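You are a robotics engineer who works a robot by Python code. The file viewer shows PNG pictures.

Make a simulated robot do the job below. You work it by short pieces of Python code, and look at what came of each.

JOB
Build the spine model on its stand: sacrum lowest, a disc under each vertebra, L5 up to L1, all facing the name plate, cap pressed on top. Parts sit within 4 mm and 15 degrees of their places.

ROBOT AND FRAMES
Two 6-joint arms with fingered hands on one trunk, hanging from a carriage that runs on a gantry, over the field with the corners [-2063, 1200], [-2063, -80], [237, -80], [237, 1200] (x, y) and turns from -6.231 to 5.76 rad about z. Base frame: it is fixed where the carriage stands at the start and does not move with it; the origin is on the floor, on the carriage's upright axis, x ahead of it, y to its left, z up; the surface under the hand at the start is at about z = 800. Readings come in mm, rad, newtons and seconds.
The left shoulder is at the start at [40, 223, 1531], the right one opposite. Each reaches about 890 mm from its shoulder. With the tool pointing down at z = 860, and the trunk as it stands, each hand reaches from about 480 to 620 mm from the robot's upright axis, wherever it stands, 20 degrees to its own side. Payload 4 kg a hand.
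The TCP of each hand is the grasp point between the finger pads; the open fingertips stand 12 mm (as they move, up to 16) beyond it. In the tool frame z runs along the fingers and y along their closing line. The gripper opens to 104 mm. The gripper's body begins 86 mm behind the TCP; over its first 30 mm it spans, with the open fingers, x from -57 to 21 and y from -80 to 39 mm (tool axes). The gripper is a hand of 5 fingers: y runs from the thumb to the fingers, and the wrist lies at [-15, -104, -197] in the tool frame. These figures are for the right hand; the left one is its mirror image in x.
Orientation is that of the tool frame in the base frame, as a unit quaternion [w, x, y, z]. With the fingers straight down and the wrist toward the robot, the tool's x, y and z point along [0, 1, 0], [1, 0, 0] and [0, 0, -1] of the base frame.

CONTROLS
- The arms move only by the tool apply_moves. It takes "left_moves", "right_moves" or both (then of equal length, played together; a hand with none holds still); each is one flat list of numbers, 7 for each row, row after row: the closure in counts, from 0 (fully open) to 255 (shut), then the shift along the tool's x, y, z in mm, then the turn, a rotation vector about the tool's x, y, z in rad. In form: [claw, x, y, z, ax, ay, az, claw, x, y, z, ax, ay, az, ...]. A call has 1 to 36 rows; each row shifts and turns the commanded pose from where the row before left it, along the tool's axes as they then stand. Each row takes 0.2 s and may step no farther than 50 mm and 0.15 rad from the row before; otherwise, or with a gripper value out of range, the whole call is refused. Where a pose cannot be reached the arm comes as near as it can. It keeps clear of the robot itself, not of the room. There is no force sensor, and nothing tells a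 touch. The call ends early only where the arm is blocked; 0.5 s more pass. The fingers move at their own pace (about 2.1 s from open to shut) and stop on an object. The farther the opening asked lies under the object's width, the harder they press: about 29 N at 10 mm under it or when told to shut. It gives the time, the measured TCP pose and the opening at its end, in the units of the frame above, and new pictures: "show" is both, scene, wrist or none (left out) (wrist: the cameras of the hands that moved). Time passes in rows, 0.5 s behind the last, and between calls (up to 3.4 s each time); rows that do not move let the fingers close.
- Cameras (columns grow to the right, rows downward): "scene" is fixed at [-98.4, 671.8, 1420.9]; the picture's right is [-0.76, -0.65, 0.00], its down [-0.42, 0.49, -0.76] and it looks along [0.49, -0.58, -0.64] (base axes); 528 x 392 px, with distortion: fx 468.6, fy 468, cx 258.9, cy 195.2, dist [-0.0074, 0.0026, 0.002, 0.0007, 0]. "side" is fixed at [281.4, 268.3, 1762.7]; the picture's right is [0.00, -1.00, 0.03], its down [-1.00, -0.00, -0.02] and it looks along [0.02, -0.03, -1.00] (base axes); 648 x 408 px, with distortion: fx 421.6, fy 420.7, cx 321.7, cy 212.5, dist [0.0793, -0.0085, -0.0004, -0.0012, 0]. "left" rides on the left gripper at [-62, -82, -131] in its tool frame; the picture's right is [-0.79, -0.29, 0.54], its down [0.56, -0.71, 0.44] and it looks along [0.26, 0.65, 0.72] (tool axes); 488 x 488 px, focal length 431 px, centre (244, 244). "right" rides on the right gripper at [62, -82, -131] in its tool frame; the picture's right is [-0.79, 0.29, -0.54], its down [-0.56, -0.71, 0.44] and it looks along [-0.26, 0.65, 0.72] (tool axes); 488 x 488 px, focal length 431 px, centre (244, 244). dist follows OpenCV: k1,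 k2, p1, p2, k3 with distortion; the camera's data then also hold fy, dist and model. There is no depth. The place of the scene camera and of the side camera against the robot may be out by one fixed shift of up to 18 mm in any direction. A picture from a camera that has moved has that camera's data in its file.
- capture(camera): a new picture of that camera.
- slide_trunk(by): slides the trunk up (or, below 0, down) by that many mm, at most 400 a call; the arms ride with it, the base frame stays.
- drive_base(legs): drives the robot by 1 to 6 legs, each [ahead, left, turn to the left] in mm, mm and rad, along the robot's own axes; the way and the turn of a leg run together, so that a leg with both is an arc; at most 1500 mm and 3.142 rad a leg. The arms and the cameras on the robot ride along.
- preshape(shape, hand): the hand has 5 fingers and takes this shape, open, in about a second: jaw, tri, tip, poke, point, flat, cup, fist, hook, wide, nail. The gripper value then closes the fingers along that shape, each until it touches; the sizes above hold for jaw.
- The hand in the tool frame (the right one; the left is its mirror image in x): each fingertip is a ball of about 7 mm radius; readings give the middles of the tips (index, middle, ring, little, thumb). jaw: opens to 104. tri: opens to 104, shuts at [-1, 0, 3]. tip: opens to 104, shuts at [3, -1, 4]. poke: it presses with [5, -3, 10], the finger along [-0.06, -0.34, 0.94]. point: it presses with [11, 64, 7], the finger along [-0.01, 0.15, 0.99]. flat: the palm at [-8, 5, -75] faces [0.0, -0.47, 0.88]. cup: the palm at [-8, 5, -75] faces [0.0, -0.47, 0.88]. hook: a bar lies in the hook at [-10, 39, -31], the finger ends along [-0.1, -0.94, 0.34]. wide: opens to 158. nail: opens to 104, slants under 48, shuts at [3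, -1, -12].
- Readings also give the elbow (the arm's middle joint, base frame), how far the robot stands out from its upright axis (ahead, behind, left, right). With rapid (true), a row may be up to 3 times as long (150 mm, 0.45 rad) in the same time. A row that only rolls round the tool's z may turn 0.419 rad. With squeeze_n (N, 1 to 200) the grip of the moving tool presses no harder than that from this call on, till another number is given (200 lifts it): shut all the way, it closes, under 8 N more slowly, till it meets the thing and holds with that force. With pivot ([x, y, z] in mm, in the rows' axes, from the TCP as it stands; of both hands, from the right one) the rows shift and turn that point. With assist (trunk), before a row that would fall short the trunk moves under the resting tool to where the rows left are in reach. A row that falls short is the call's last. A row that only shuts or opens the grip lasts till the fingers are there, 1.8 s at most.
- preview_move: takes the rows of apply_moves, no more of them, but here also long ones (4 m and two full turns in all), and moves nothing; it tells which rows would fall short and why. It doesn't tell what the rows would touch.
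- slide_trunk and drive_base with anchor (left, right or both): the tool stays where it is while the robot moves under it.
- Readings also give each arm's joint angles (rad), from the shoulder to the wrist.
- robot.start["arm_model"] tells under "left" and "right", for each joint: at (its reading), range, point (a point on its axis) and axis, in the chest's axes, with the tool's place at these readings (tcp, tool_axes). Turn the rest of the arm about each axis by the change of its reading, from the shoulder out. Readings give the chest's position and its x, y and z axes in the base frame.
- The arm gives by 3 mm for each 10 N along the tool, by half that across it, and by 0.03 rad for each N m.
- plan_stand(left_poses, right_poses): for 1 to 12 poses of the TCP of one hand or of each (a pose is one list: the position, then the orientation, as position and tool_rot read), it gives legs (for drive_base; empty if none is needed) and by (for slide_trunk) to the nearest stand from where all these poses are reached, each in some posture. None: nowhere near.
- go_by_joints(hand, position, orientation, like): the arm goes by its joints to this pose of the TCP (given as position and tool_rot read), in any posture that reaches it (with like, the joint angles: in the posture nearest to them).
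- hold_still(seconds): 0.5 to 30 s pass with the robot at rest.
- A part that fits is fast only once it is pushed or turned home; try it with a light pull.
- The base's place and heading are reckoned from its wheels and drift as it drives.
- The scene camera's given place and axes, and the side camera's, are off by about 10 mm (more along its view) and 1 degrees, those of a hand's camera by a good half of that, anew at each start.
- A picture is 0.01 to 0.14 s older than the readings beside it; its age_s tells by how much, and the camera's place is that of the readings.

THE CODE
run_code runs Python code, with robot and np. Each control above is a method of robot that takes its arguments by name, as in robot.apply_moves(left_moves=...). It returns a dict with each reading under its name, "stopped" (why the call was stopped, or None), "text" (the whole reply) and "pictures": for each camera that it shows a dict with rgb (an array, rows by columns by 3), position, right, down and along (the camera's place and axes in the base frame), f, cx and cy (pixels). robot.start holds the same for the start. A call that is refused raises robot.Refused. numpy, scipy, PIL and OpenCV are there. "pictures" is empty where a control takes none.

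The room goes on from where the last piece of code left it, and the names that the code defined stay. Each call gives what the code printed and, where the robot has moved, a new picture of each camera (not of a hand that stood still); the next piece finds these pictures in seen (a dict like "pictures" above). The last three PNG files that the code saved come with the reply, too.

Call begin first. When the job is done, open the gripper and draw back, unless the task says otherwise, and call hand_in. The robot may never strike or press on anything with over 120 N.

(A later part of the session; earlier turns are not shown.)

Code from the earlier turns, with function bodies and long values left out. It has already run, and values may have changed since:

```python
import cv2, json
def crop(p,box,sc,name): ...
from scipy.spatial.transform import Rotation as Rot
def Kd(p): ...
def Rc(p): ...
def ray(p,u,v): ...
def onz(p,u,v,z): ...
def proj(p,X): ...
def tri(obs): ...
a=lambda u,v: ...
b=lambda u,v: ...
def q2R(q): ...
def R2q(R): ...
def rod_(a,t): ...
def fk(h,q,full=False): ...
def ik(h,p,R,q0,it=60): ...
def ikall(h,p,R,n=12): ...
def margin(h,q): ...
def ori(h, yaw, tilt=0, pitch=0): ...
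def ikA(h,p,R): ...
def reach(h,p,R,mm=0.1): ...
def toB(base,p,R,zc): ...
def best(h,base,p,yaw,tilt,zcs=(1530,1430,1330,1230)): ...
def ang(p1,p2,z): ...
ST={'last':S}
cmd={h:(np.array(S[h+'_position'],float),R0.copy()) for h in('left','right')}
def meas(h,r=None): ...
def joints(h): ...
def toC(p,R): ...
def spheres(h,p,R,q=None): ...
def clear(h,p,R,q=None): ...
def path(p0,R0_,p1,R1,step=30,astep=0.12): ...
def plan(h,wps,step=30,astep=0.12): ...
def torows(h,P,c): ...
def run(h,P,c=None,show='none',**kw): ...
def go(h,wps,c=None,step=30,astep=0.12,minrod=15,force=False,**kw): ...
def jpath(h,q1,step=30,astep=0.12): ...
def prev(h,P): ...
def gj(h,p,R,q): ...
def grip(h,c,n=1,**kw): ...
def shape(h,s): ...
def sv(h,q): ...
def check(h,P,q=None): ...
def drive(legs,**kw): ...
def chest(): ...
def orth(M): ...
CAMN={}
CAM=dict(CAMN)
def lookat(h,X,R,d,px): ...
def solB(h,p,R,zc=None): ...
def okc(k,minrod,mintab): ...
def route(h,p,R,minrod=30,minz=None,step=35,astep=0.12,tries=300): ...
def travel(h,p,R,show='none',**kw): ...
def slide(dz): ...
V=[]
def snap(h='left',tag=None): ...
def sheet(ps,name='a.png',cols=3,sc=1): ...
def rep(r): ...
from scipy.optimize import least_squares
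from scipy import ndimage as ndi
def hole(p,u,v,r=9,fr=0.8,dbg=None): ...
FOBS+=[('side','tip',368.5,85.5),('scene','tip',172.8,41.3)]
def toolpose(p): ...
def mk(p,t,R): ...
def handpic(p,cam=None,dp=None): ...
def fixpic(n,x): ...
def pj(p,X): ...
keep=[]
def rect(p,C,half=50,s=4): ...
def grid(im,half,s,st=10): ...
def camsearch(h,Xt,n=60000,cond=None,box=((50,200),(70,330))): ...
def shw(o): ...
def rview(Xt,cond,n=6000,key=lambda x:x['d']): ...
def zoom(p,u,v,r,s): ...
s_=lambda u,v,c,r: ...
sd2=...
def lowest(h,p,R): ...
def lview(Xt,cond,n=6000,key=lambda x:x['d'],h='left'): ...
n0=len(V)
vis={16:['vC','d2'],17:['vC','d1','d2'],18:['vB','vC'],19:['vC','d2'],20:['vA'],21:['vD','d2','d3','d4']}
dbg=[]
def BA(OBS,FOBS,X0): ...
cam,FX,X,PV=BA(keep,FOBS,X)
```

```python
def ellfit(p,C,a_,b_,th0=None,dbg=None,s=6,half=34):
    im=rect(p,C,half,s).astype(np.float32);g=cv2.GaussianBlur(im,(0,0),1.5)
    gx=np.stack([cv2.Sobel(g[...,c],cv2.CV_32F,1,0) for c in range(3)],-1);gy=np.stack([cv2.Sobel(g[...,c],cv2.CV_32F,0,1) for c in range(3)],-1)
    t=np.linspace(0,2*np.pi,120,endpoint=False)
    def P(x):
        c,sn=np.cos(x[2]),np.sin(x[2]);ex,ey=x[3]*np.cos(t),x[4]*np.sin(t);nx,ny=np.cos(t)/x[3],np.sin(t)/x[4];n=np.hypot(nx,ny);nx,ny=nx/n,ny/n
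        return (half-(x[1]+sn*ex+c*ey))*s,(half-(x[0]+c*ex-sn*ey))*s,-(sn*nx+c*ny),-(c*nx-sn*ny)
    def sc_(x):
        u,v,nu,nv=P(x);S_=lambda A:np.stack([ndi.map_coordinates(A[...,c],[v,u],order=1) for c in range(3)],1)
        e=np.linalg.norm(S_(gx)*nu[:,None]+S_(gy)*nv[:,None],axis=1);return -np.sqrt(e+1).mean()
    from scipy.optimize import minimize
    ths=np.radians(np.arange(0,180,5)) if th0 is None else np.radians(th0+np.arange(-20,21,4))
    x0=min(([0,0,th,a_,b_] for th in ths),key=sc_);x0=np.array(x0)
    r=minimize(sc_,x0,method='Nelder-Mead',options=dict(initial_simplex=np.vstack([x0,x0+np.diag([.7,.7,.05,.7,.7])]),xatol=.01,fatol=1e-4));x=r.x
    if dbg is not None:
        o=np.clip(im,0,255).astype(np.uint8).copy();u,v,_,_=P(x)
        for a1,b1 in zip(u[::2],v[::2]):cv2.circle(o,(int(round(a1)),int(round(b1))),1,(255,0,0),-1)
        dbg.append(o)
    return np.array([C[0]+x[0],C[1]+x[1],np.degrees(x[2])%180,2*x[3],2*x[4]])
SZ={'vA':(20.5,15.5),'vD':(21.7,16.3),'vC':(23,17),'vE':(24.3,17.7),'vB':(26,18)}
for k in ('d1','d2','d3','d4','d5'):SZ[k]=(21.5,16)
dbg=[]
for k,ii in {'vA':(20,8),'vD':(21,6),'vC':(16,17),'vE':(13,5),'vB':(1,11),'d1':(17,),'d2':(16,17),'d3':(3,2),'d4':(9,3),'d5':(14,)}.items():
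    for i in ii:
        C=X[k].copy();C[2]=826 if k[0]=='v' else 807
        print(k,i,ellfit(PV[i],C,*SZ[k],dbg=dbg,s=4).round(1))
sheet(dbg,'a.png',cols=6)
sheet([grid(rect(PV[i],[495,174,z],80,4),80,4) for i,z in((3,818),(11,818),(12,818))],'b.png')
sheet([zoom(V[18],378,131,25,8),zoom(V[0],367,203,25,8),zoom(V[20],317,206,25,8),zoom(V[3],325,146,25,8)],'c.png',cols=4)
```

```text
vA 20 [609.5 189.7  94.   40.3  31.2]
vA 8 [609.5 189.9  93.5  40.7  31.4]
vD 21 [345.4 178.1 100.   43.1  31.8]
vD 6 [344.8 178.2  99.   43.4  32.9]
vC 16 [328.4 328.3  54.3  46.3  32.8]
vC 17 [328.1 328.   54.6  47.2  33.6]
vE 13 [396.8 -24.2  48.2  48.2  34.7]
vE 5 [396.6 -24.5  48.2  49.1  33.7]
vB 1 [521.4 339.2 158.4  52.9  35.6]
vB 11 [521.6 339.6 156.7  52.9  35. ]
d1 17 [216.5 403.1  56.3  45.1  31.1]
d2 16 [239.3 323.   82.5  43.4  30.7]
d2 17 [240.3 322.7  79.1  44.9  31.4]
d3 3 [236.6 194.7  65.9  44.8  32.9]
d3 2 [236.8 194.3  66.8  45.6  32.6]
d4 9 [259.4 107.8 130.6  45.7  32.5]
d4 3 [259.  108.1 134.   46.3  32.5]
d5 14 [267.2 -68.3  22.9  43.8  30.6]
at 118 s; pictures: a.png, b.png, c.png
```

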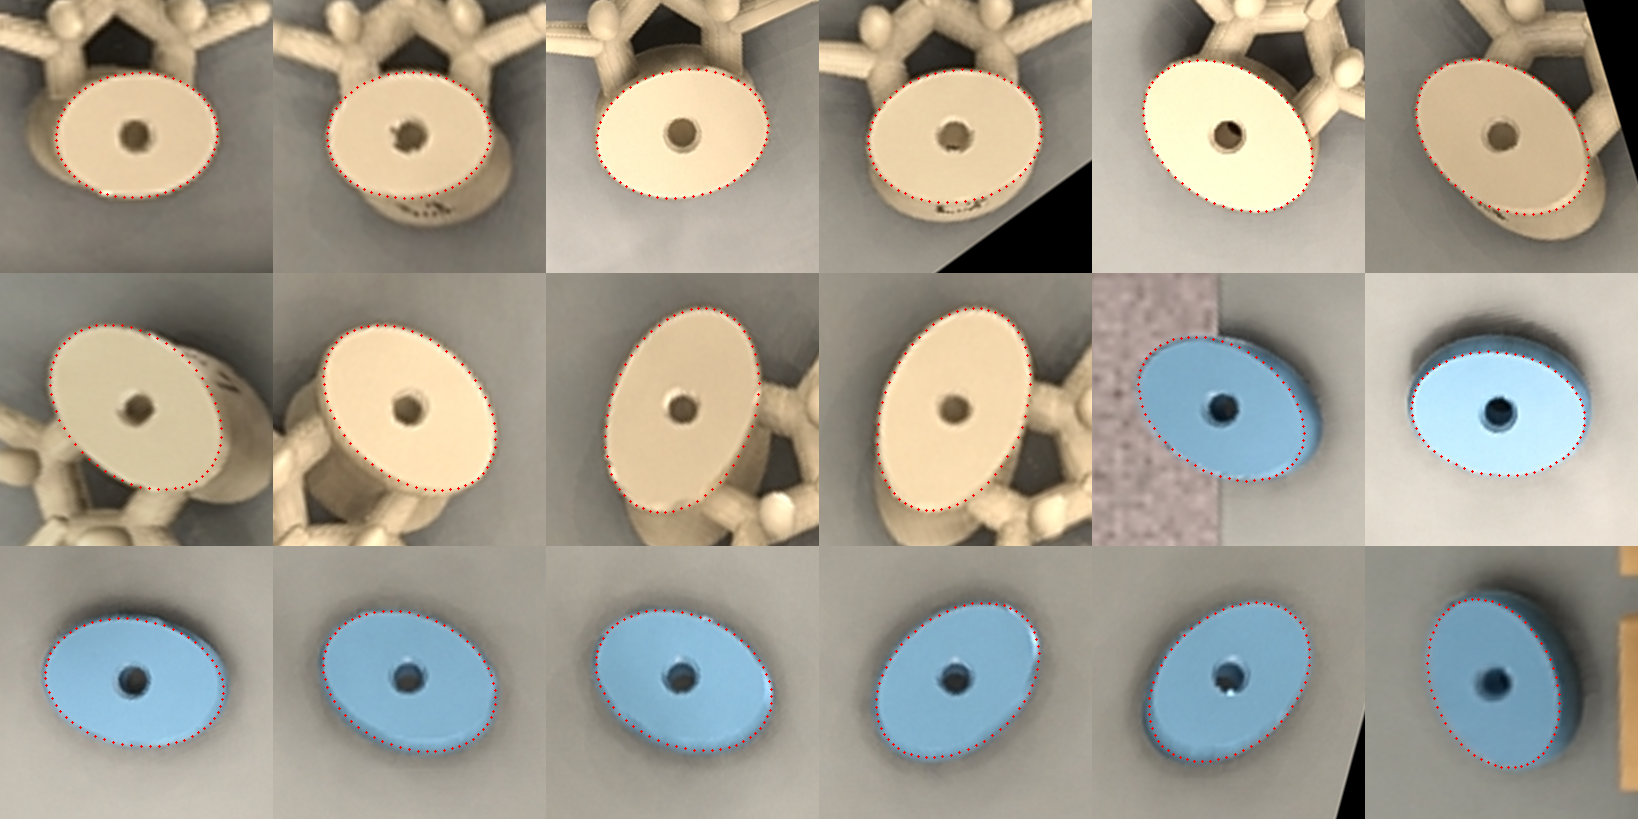

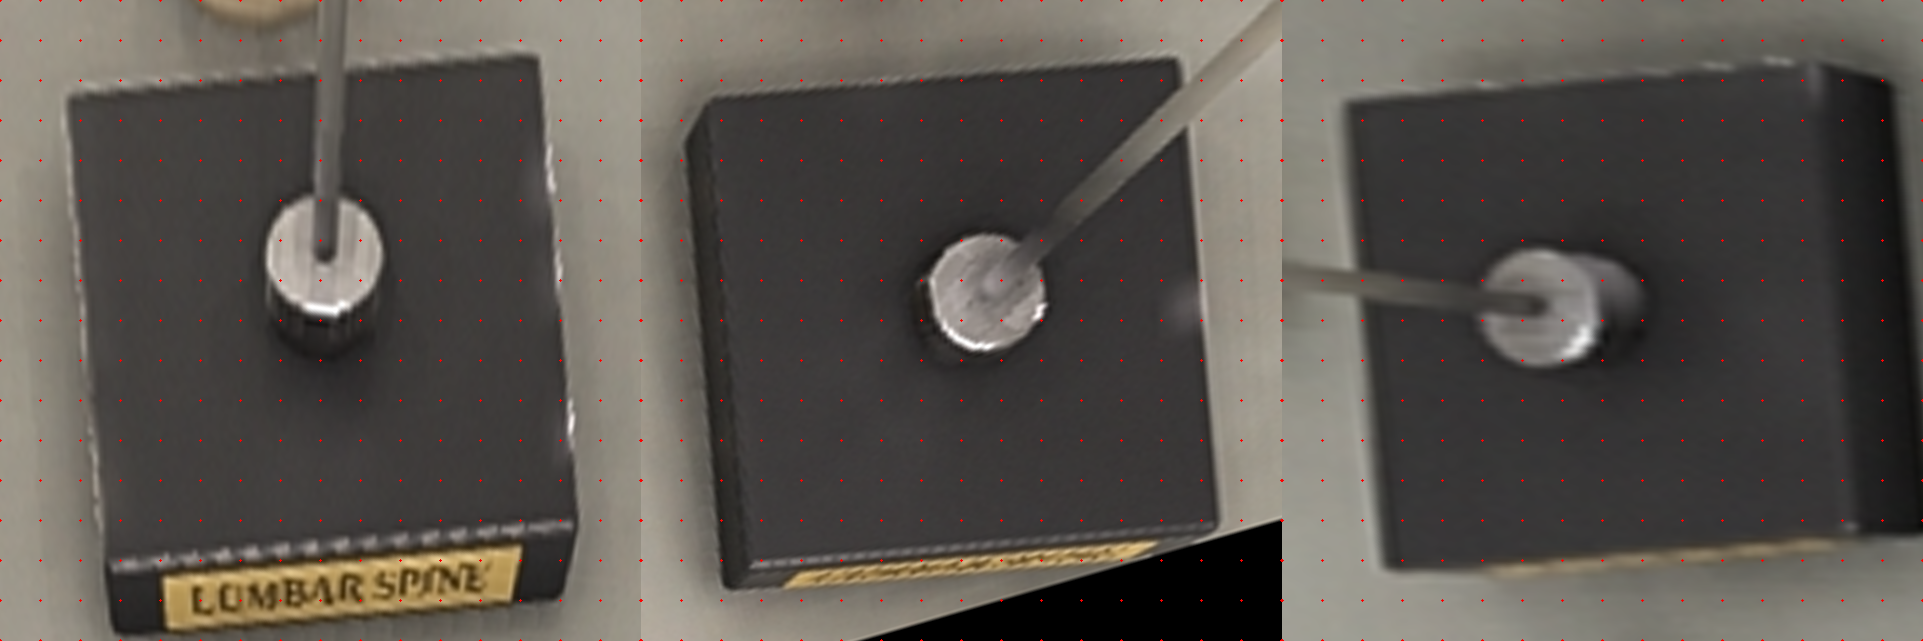

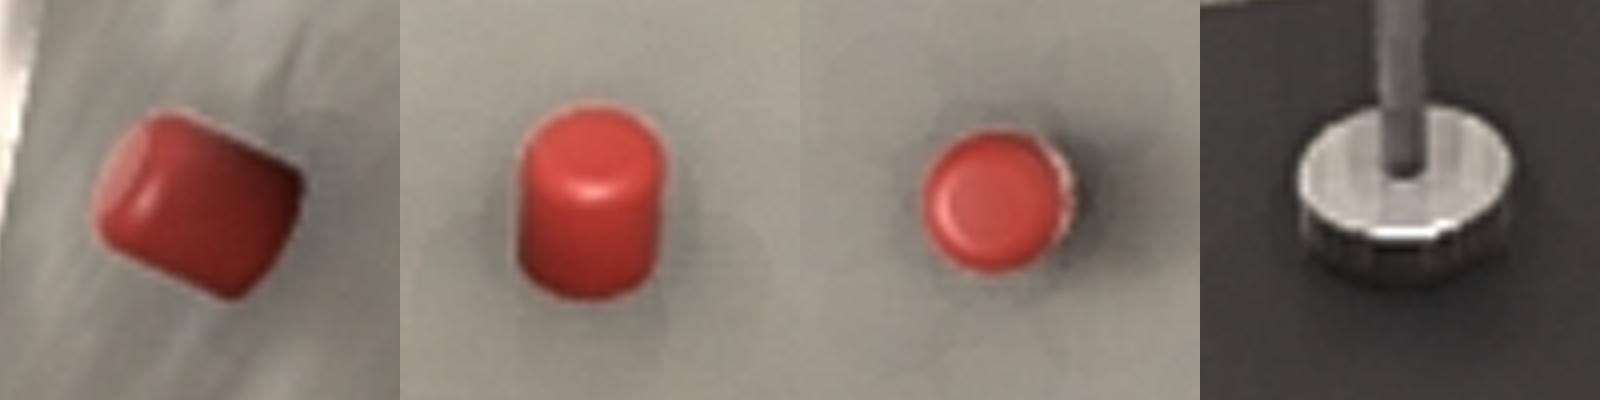

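```python
def rp(i,C,half,s,u,v):
    W=np.array([C[0]+half-v/s,C[1]+half-u/s,C[2]]);return (PV[i],*pj(PV[i],W))
print('collar',tri([rp(3,[495,174,818],80,4,324.5,255),rp(11,[495,174,818],80,4,989-641,292),rp(12,[495,174,818],80,4,1539-1282,308)]))
print('cap top',tri([(PV[18],378-25+125/8,131-25+163/8),(PV[0],367-25+194/8,203-25+152/8),(PV[20],317-25+190/8,206-25+201/8)]))
o,r_=ray(PV[12],157-48+(1172-960)/5,255-48+172/5);print('crest top',o+r_*(-41.5-o[1])/r_[1])
o,r_=ray(PV[12],157-48+(1172-960)/5,255-48+155/5);print('crest top back',o+r_*(-41.5-o[1])/r_[1])
sheet([zoom(PV[4],380,150,60,6),zoom(PV[5],300,165,60,6),zoom(PV[9],290,138,60,6),zoom(PV[13],178,255,60,6)],'a.png',cols=2)
```

```text
collar (array([495.94815084, 173.36513582, 829.91977622]), [0.18040480026220637, 0.26059678493028127, 0.10599861635069656])
cap top (array([613.7997389 , 332.38249942, 819.85225739]), [1.3321626512470384, 0.8533482102171963, 0.5452401688756708])
crest top [500.23055359 -41.5        871.16571969]
crest top back [504.04360217 -41.5        871.36956184]
at 118 s; pictures: a.png
```

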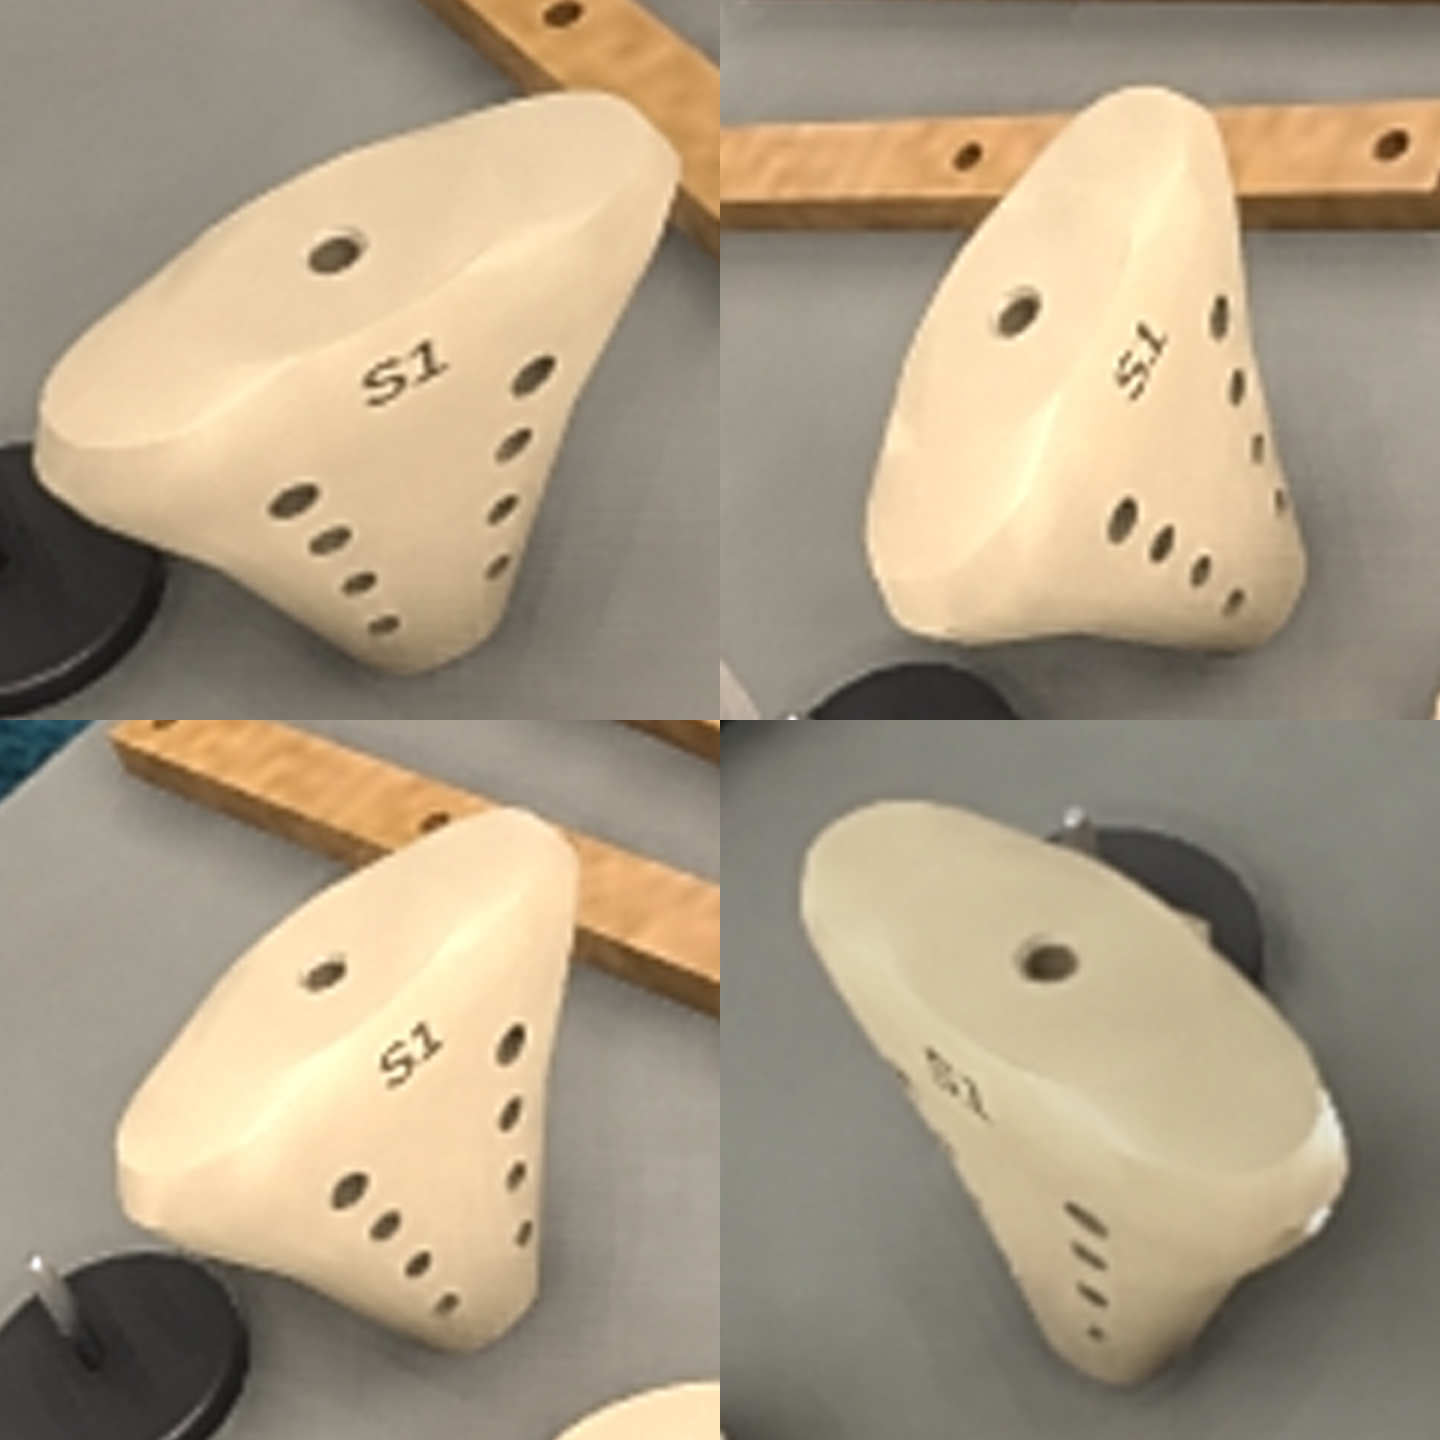

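```python
zz=lambda i,c,u,v:(PV[i],c[0]-60+(u%720)/6,c[1]-60+(v%720)/6)
D4=[(294,500),(330,540),(359,582),(384,625),(533,374),(513,444),(502,508),(497,567)]
D5=[(1123,520),(1161,543),(1200,571),(1233,601),(1218,316),(1237,386),(1258,448),(1281,499)]
D9=[(349,1190),(385,1225),(418,1263),(446,1304),(511,1044),(511,1113),(516,1175),(524,1233)]
D13=[None]*4+[(1086,1220),(1089,1255),(1093,1295),(1096,1333)]
DOT=[]
for j in range(8):
    o=[zz(4,(380,150),*D4[j]),zz(5,(300,165),*D5[j]),zz(9,(290,138),*D9[j])]+([zz(13,(178,255),*D13[j])] if D13[j] else [])
    x,e=tri(o);DOT.append(x);print(x.round(1),np.round(e,2))
DOT=np.array(DOT);d=(DOT[:4]-DOT[4:]).sum(0);print('major',np.degrees(np.arctan2(d[1],d[0])),'mid',((DOT[:4]+DOT[4:])/2).round(1))
print('S1',tri([zz(4,(380,150),405,373),zz(5,(300,165),1140,361),zz(9,(290,138),410,1053)]))
for nm,o in (('front edge',zz(4,(380,150),388,332)),('back edge',zz(4,(380,150),280,180)),('back edge',zz(13,(178,255),1130,882)),('front edge',zz(13,(178,255),975,1040))): print(nm,onz(*o,885).round(1))
```

```text
[461.3 -22.  859.1] [0.05 0.12 0.08]
[463.3 -26.1 845. ] [0.19 0.1  0.14]
[464.2 -28.9 831.5] [0.06 0.17 0.21]
[466.4 -31.6 816.3] [0.19 0.12 0.1 ]
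[461.5 -60.3 858.5] [0.1  0.17 0.18 0.24]
[463.3 -56.4 844.5] [0.17 0.1  0.2  0.06]
[464.7 -53.4 830.6] [0.19 0.17 0.33 0.04]
[465.3 -51.1 817.5] [0.33 0.26 0.01 0.19]
major 89.83308935507235 mid [[461.4 -41.2 858.8]
 [463.3 -41.2 844.7]
 [464.4 -41.2 831. ]
 [465.9 -41.4 816.9]]
S1 (array([458.62089596, -41.02625188, 875.00425569]), [0.13839181678513635, 0.2689218240973446, 0.2935037362330846])
front edge [457.6 -39.8 885. ]
back edge [495.5 -42.3 885. ]
back edge [494.1 -39.5 885. ]
front edge [460.6 -44.7 885. ]
at 118 s; pictures: none, as the robot has not moved
```

```python
ROD=np.array([495.7,173.8,1111.3]);ZT=800.;FACE=185.1
PARK=(np.array([360,-480,1160.]),ori('right',15,30))
travel('right',*PARK,minrod=60)
for zc in (1531,1480,1430):
    print(zc,[ (z,[(q.round(2),round(sv('left',q),2)) for q in solB('left',np.array([476.6,-22,z]),ori('left',0,20),zc)]) for z in (870,1000)])
for z in (1210,1150,1050,900): print(z,[(q.round(2),round(sv('left',q),2),np.round(clear('left',ROD*[1,1,0]+[0,19,z],ori('left',5,20),q))) for q in solB('left',ROD*[1,1,0]+[0,19,z],ori('left',5,20))])
```

```text
right at [ 362.7 -481.6 1159.8] err [ 2.7 -1.6 -0.2] [0. 1. 3.] open 98.3 t 120.6
1531 [(870, [(array([ 0.26, -0.07,  0.91,  0.08, -0.46,  0.33]), np.float64(0.23))]), (1000, [(array([ 0.14, -0.1 ,  1.5 ,  0.02, -0.93,  0.37]), np.float64(0.43))])]
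1480 [(870, [(array([ 0.18, -0.08,  1.19,  0.05, -0.66,  0.35]), np.float64(0.33))]), (1000, [(array([ 0.15, -0.11,  1.65,  0.01, -1.09,  0.37]), np.float64(0.46))])]
1430 [(870, [(array([ 0.15, -0.09,  1.4 ,  0.03, -0.83,  0.36]), np.float64(0.4))]), (1000, [(array([ 0.18, -0.13,  1.78, -0.01, -1.24,  0.37]), np.float64(0.45))])]
1210 [(array([ 0.05,  0.77,  2.02,  0.66, -1.24,  0.81]), np.float64(0.25), array([164., 432.]))]
1150 [(array([ 0.01,  0.65,  1.92,  0.58, -1.14,  0.71]), np.float64(0.33), array([108., 397.]))]
1050 [(array([ 0.01,  0.49,  1.67,  0.51, -0.94,  0.53]), np.float64(0.4), array([ 35., 297.]))]
900 [(array([ 0.15,  0.33,  1.1 ,  0.6 , -0.58,  0.16]), np.float64(0.24), array([ 31., 147.]))]
at 121 s; pictures: scene, right, side
```

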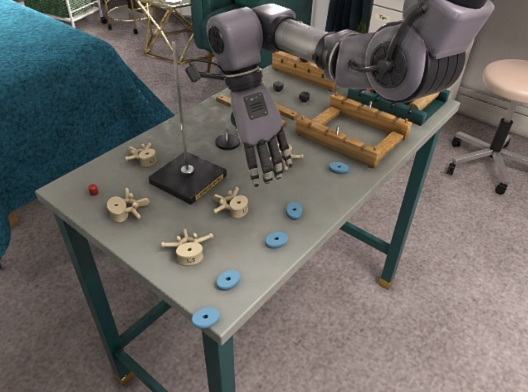

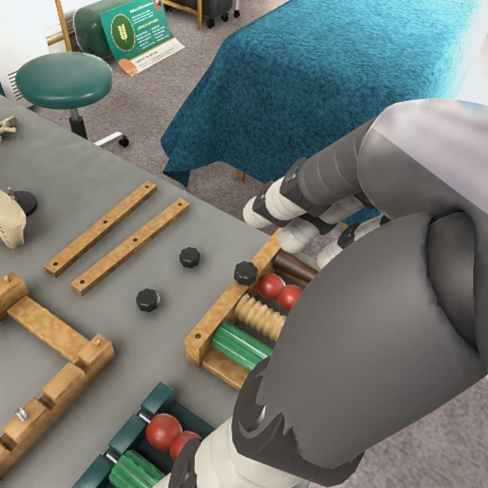

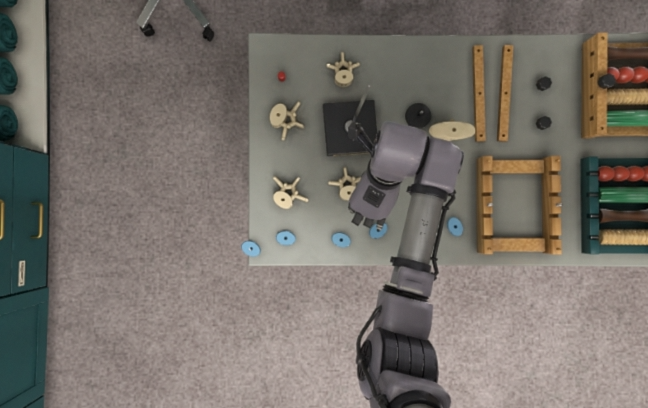

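```python
def fitT(pairs):
    def f(x):
        Rr=Rot.from_rotvec(x[3:]).as_matrix();c0=np.array([450,150,1000.])
        return np.concatenate([np.r_[(Rr@(c[0]-c0)+c0+x[:3]-m[0])/0.7,Rot.from_matrix(Rr@c[1]@m[1].T).as_rotvec()/0.002] for c,m in pairs])
    s=least_squares(f,np.zeros(6));r=s.fun.reshape(-1,6)*[.7,.7,.7,2,2,2];return s.x,r
pairs=[(p['cmd'],toolpose(p)) for p in V if p['hand']=='left']
x,r=fitT(pairs);print(x.round(4));print(r.round(1));print(r.std(0))
def applyT(h,x):
    Rr=Rot.from_rotvec(x[3:]).as_matrix();c0=np.array([450,150,1000.]);cmd[h]=(Rr@(cmd[h][0]-c0)+c0+x[:3],Rr@cmd[h][1])
applyT('left',x)
shape('left','tri')
Rs=ori('left',0,20)
travel('left',np.array([476.6,-22,1000]),Rs,minrod=45,minz=915)
```

```text
[ 0.6695 -0.4993  0.342  -0.0016 -0.0022  0.0016]
[[ 0.9  0.4  0.2 -1.5 -1.6 -3.1]
 [-1.1  0.2  1.2 -0.2 -0.3  0.8]
 [-0.7  0.   3.  -6.2  1.2 -1.5]
 [-0.8 -0.6  1.8 -2.4  4.   5.6]
 [ 0.5  0.9 -0.4 -3.3 -4.   1.8]
 [-0.5  0.9  0.7 -0.2  3.1  3.3]
 [ 0.6 -0.  -1.6  3.1  1.6  1. ]
 [ 1.8 -0.4 -0.9  4.5 -1.6  0.2]
 [-1.4  0.7  1.   4.7 -0.6 -5.7]
 [-1.9 -0.4 -0.3  1.7  3.5 -4.4]
 [ 0.8 -0.2 -1.5 -1.   1.8 -4.7]
 [-0.9  0.5  1.1  2.7  2.8 -0.7]
 [ 0.5  0.1 -0.7  3.4 -4.4 -4.7]
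 [ 0.6 -0.8  0.  -2.1 -1.9  0. ]
 [ 1.9  0.9 -2.6 -2.8 -0.3 -1. ]
 [-0.3 -1.9 -0.6 -0.3 -1.6  4.7]
 [ 1.8  0.9  1.6 -0.7 -3.4  2.6]
 [-1.7 -1.3 -2.1 -2.2 -0.1  0.7]]
[1.17546228 0.7745317  1.43457902 2.88621878 2.48551805 3.205104  ]
left at [476.  -21.2 998.5] err [-0.6  0.8 -1.5] [-1.  3. -2.] open 103.9 t 127.6
at 128 s; pictures: scene, left, side
```

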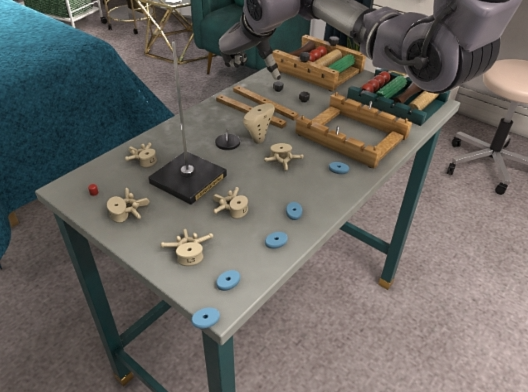

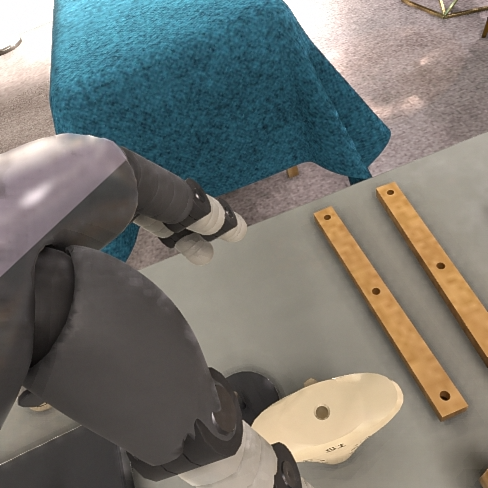

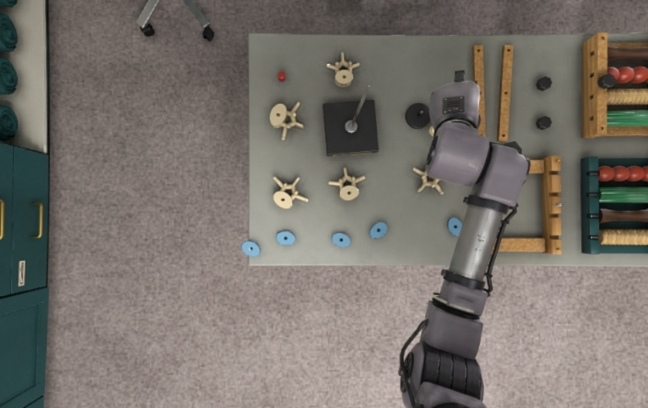

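```python
def look(h='left'):
    return handpic(snap(h))
def holeat(p,Xg,r=14,dbg=None):
    u=pj(p,Xg);x=hole(p,*u,r=r,dbg=dbg);x=hole(p,*x,r=r);return onz(p,*x,Xg[2]),x
def mark(p,pts_,col=(255,0,0)):
    im=p['rgb'].copy()
    for q in pts_:
        u=pj(p,q);cv2.circle(im,(int(round(u[0])),int(round(u[1]))),2,col,-1)
    return im
def tipsW(h='left'):
    t,R=meas(h);return t+np.array(ST['last'][h+'_fingertips'])@R.T
dbg=[]
go('left',[((476.6,-22,915),Rs)],step=15)
p=look();Hh,u=holeat(p,X['sac'],dbg=dbg);t,R=toolpose(p);print(Hh.round(1),'hole-tcp',(Hh-t).round(1),tipsW().round(1))
sheet([mark(p,[X['sac'],*tipsW()[[0,1,4]]])],sc=2)
```

```text
left at [476.3 -25.8 915.4] err [-0.3 -3.8  0.4] [-2. -5. -2.] open 103.9 t 129.3
[476.4 -41.7 884.5] hole-tcp [  0.1 -15.9 -33.5] [[534.1 -37.1 916.6]
 [535.9 -17.2 908.7]
 [469.6  16.8 957.4]
 [466.1  34.7 957.6]
 [416.4 -26.7 913.3]]
at 129 s; pictures: scene, left, side, a.png
```

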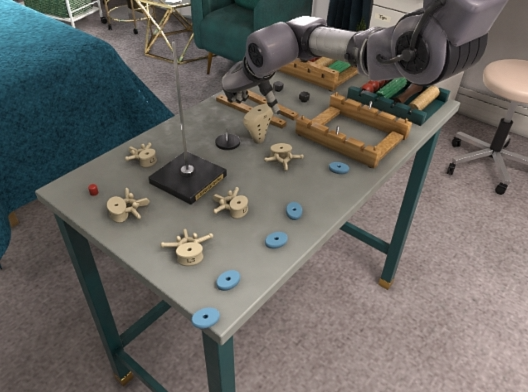

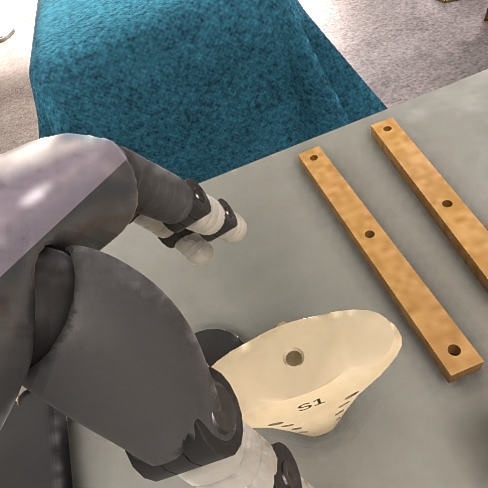

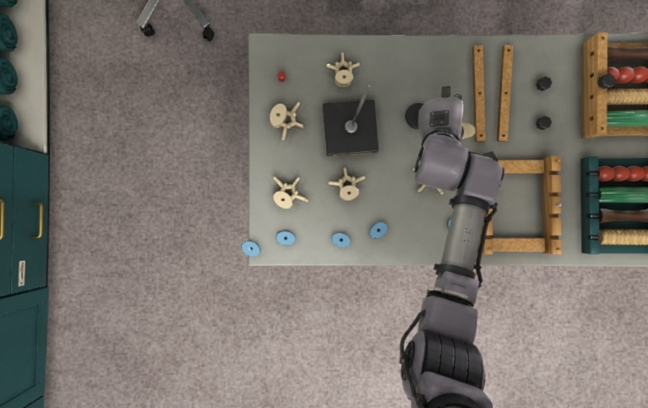

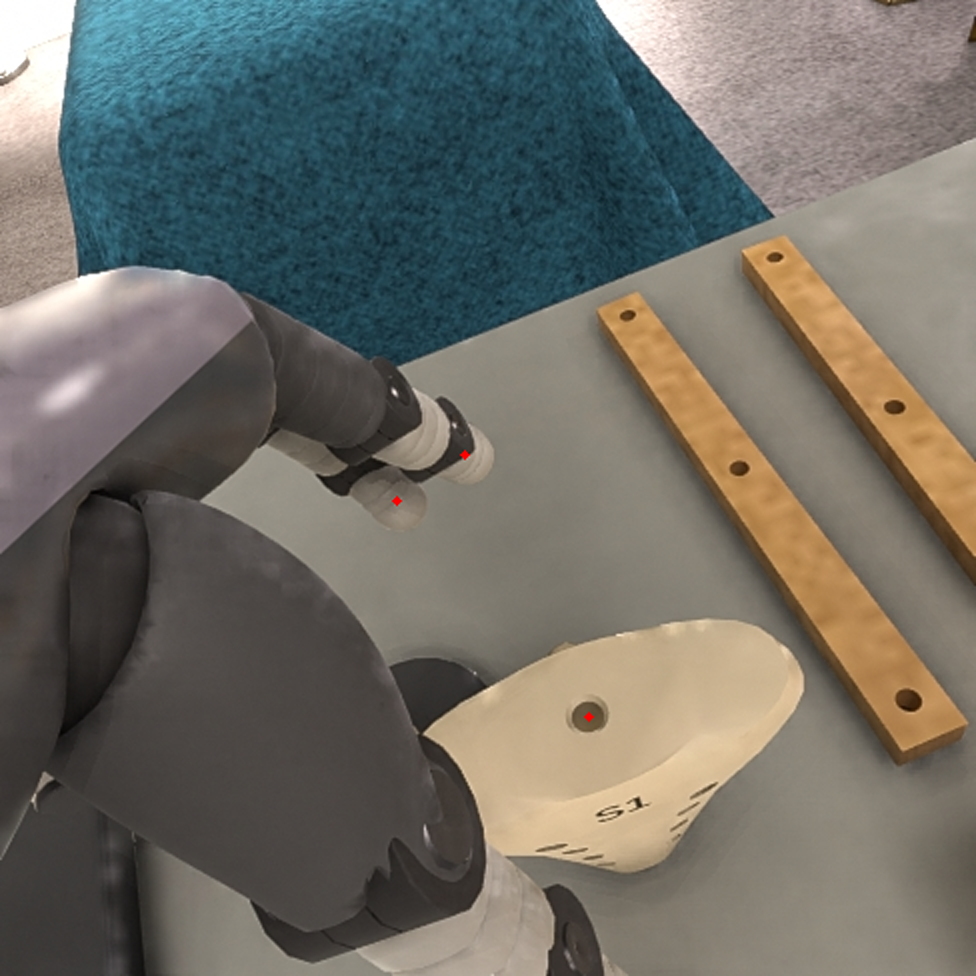

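```python
def nudge(h,dp,dR=None,step=5,**kw):
    p,R=cmd[h];R1=R if dR is None else dR@R
    return run(h,plan(h,[(p+np.array(dp,float),R1)],step,0.03),**kw)
def fine(h,p,R,n=3,tol=0.8):
    for i in range(n):
        q=look(h);t,Rt=toolpose(q);e=np.array(p)-t;er=Rot.from_matrix(R@Rt.T)
        if np.linalg.norm(e)<tol and er.magnitude()<0.005:break
        nudge(h,e,er.as_matrix())
    else: q=look(h);t,Rt=toolpose(q)
    print('fine',(t-p).round(1),(Rot.from_matrix(Rt@R.T).as_rotvec()*1000).round());return q
go('left',[((476.6,-20,872),Rs)],step=10,c=60)
p=fine('left',np.array([476.6,-21.5,871.5]),Rs)
grip('left',100,squeeze_n=5)
p=look();Hh,u=holeat(p,X['sac']);t,R=toolpose(p);print(Hh.round(1),'hole-tcp',(Hh-t).round(1),tipsW().round(1))
sheet([mark(p,[X['sac'],*DOT,*tipsW()[[0,1,4]]])],sc=2)
```

```text
left at [476.2 -20.6 874. ] err [-0.4 -0.6  2. ] [-1. -6. -0.] open 78.3 t 130.7
left at [475.4 -22.8 867.9] err [-1.7 -2.1  1. ] [ 1. -2.  4.] open 78.6 t 131.4
left at [476.9 -21.2 869.1] err [-1.4 -1.7  1.3] [-1. -1. -1.] open 78.6 t 131.9
left at [477.3 -20.1 867.8] err [-0.5 -0.2  0.3] [-3. -4. -6.] open 78.6 t 132.5
fine [ 0.9  1.2 -1. ] [-3. -2. -5.]
left at [477.5 -20.  868. ] err [-0.3 -0.1  0.5] [-3. -4. -6.] open 63.1 t 133.8
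[476.7 -40.8 884.5] hole-tcp [ -1.  -20.6  13.8] [[515.9 -31.  867.1]
 [515.2 -12.8 860.3]
 [471.7  23.4 910.8]
 [469.   41.3 910.3]
 [437.8 -20.6 865.3]]
at 134 s; pictures: scene, left, side, a.png
```

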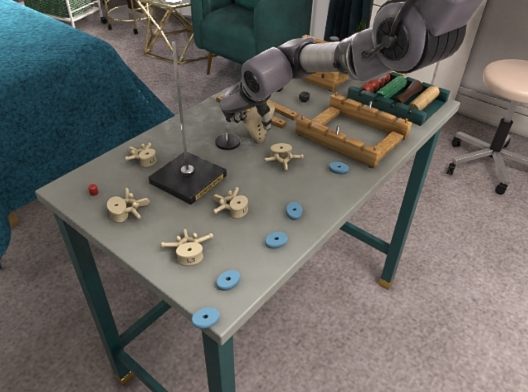

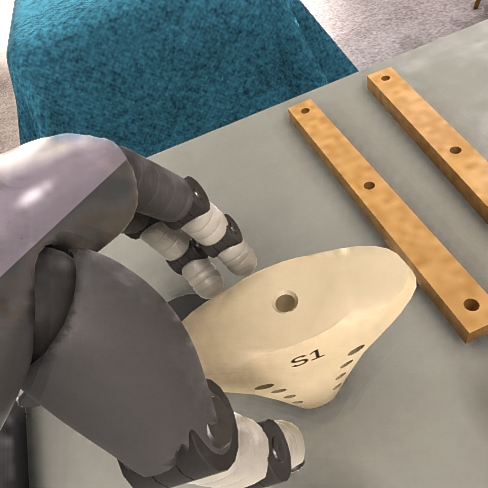

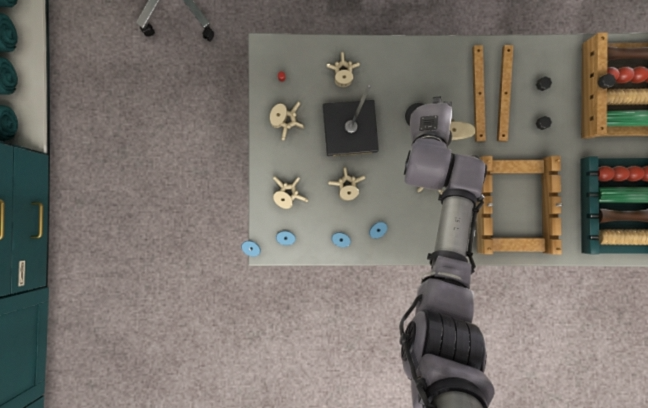

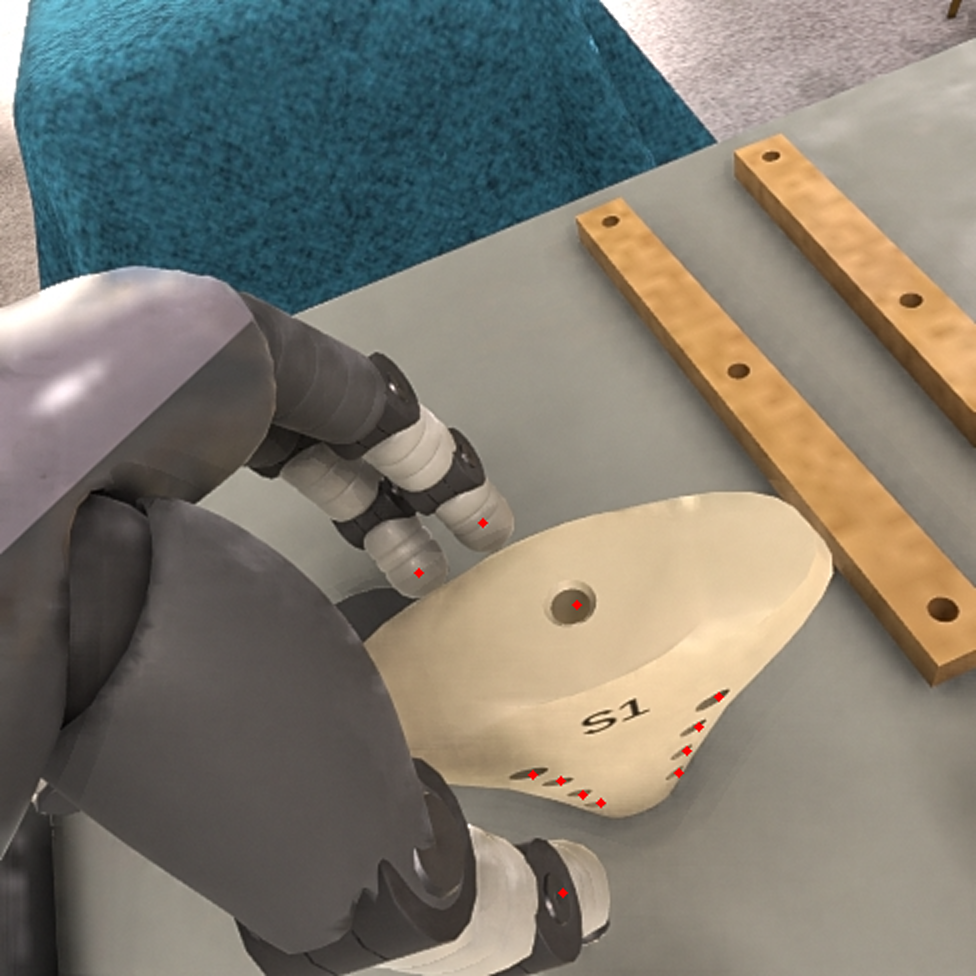

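```python
def toolpose(p):
    if 'tool' in p:return p['tool']
    h=p['hand'];Rt=orth(Rc(p))@CAMN[h][1].T;tt=p['position']-Rt@CAMN[h][0]
    return (tt*0.4+p['tcp'][0]*0.6),Rt
def handpic(p,cam=None,dp=None):
    t,R=toolpose(p);ct,cR=cam or CAM[p['hand']]
    if dp is not None:t=t+dp[:3];R=Rot.from_rotvec(dp[3:]).as_matrix()@R
    q=mk(p,t+R@ct,R@cR);q['tool']=(t,R);return q
p=fine('left',np.array([476.6,-21.5,872]),Rs)
Hh,u=holeat(p,X['sac']);t,R=toolpose(p);print(Hh.round(1),'hole-tcp',(Hh-t).round(1),tipsW().round(1))
PRE=p
sheet([mark(p,[X['sac'],*DOT,*tipsW()[[0,1,4]]])],sc=2)
```

```text
left at [476.7 -22.6 873.9] err [ 0.2 -1.4  2.2] [ 4. -3. -4.] open 63.1 t 134.5
left at [476.9 -19.4 871.9] err [0.3 1.  1.5] [ 8. -1. -1.] open 63.1 t 135.1
left at [476.6 -21.9 871.7] err [-0.2  0.1  1. ] [-1.  1.  3.] open 63.1 t 135.7
fine [-0.4 -0.4 -0.3] [-7.  3.  4.]
[476.5 -40.5 884.5] hole-tcp [  0.2 -18.6  12.8] [[515.3 -31.9 870.9]
 [514.2 -13.7 864.1]
 [469.6  21.3 914.5]
 [466.5  39.2 914. ]
 [436.9 -23.5 869. ]]
at 136 s; pictures: scene, left, side, a.png
```

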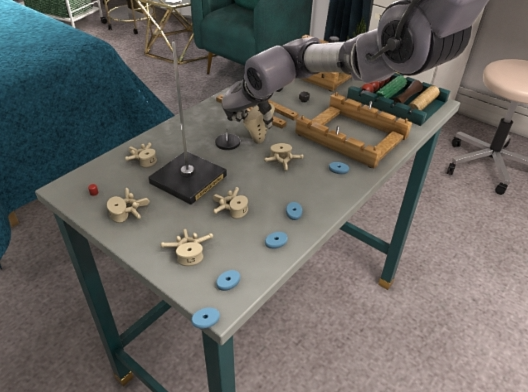

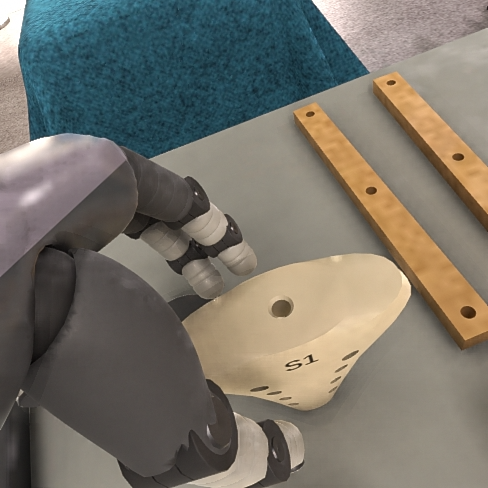

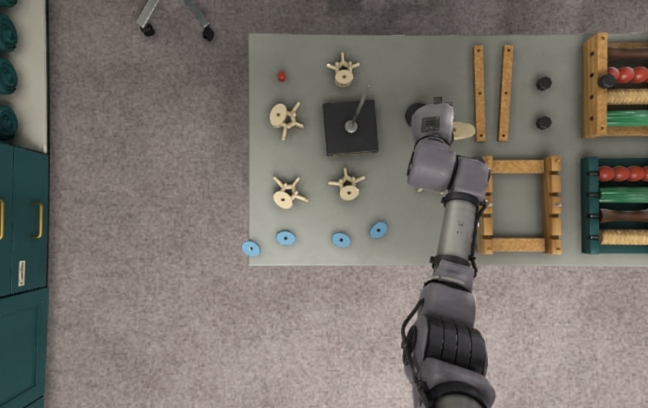

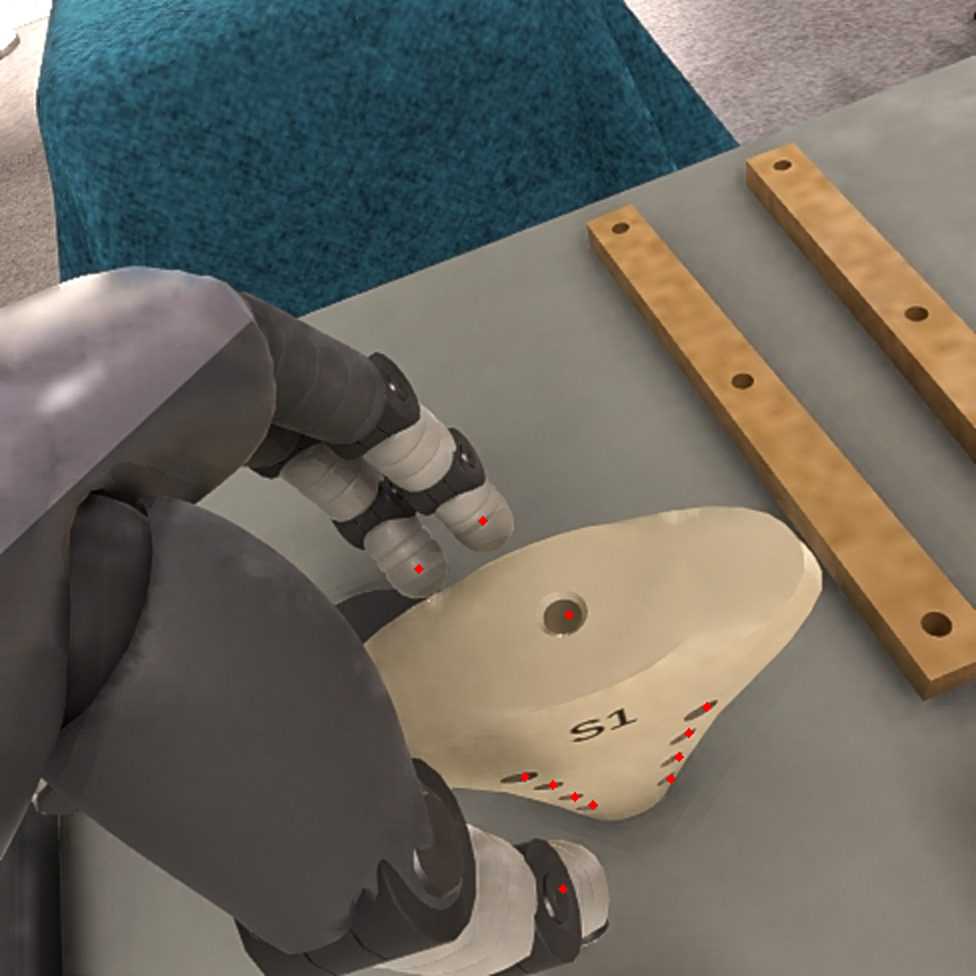

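```python
nudge('left',(0,2,0))
p=look();PRE=p;print(holeat(p,X['sac'])[0]-toolpose(p)[0])
r=grip('left',255,n=2,squeeze_n=6);print(r['left_fingertips'])
p1=look()
r=grip('left',255,n=3,squeeze_n=15);print(r['left_fingertips'])
p2=look()
sheet([mark(q,[X['sac'],*DOT]) for q in (p1,p2)],sc=2)
```

```text
left at [474.2 -19.5 870.1] err [-2.6  0.5 -0.6] [-1.  1.  3.] open 63.1 t 136.2
[  0.48996546 -20.99920285  14.39187029]
left at [474.2 -19.8 870. ] err [-2.6  0.2 -0.7] [-1.  1.  3.] open 27.6 t 138.3
[[-7.0, 20.2, 4.7], [9.9, 17.9, 4.8], [26.5, -6.8, -58.7], [41.7, -9.7, -64.7], [-0.3, -23.4, 3.3]]
left at [474.  -19.8 869.8] err [-2.8  0.2 -0.9] [1. 3. 3.] open 26.6 t 139.0
[[-6.4, 19.0, 4.7], [9.9, 17.9, 4.8], [26.9, -5.2, -65.2], [42.2, -9.1, -68.9], [-0.3, -23.4, 3.3]]
at 139 s; pictures: scene, left, side, a.png
```

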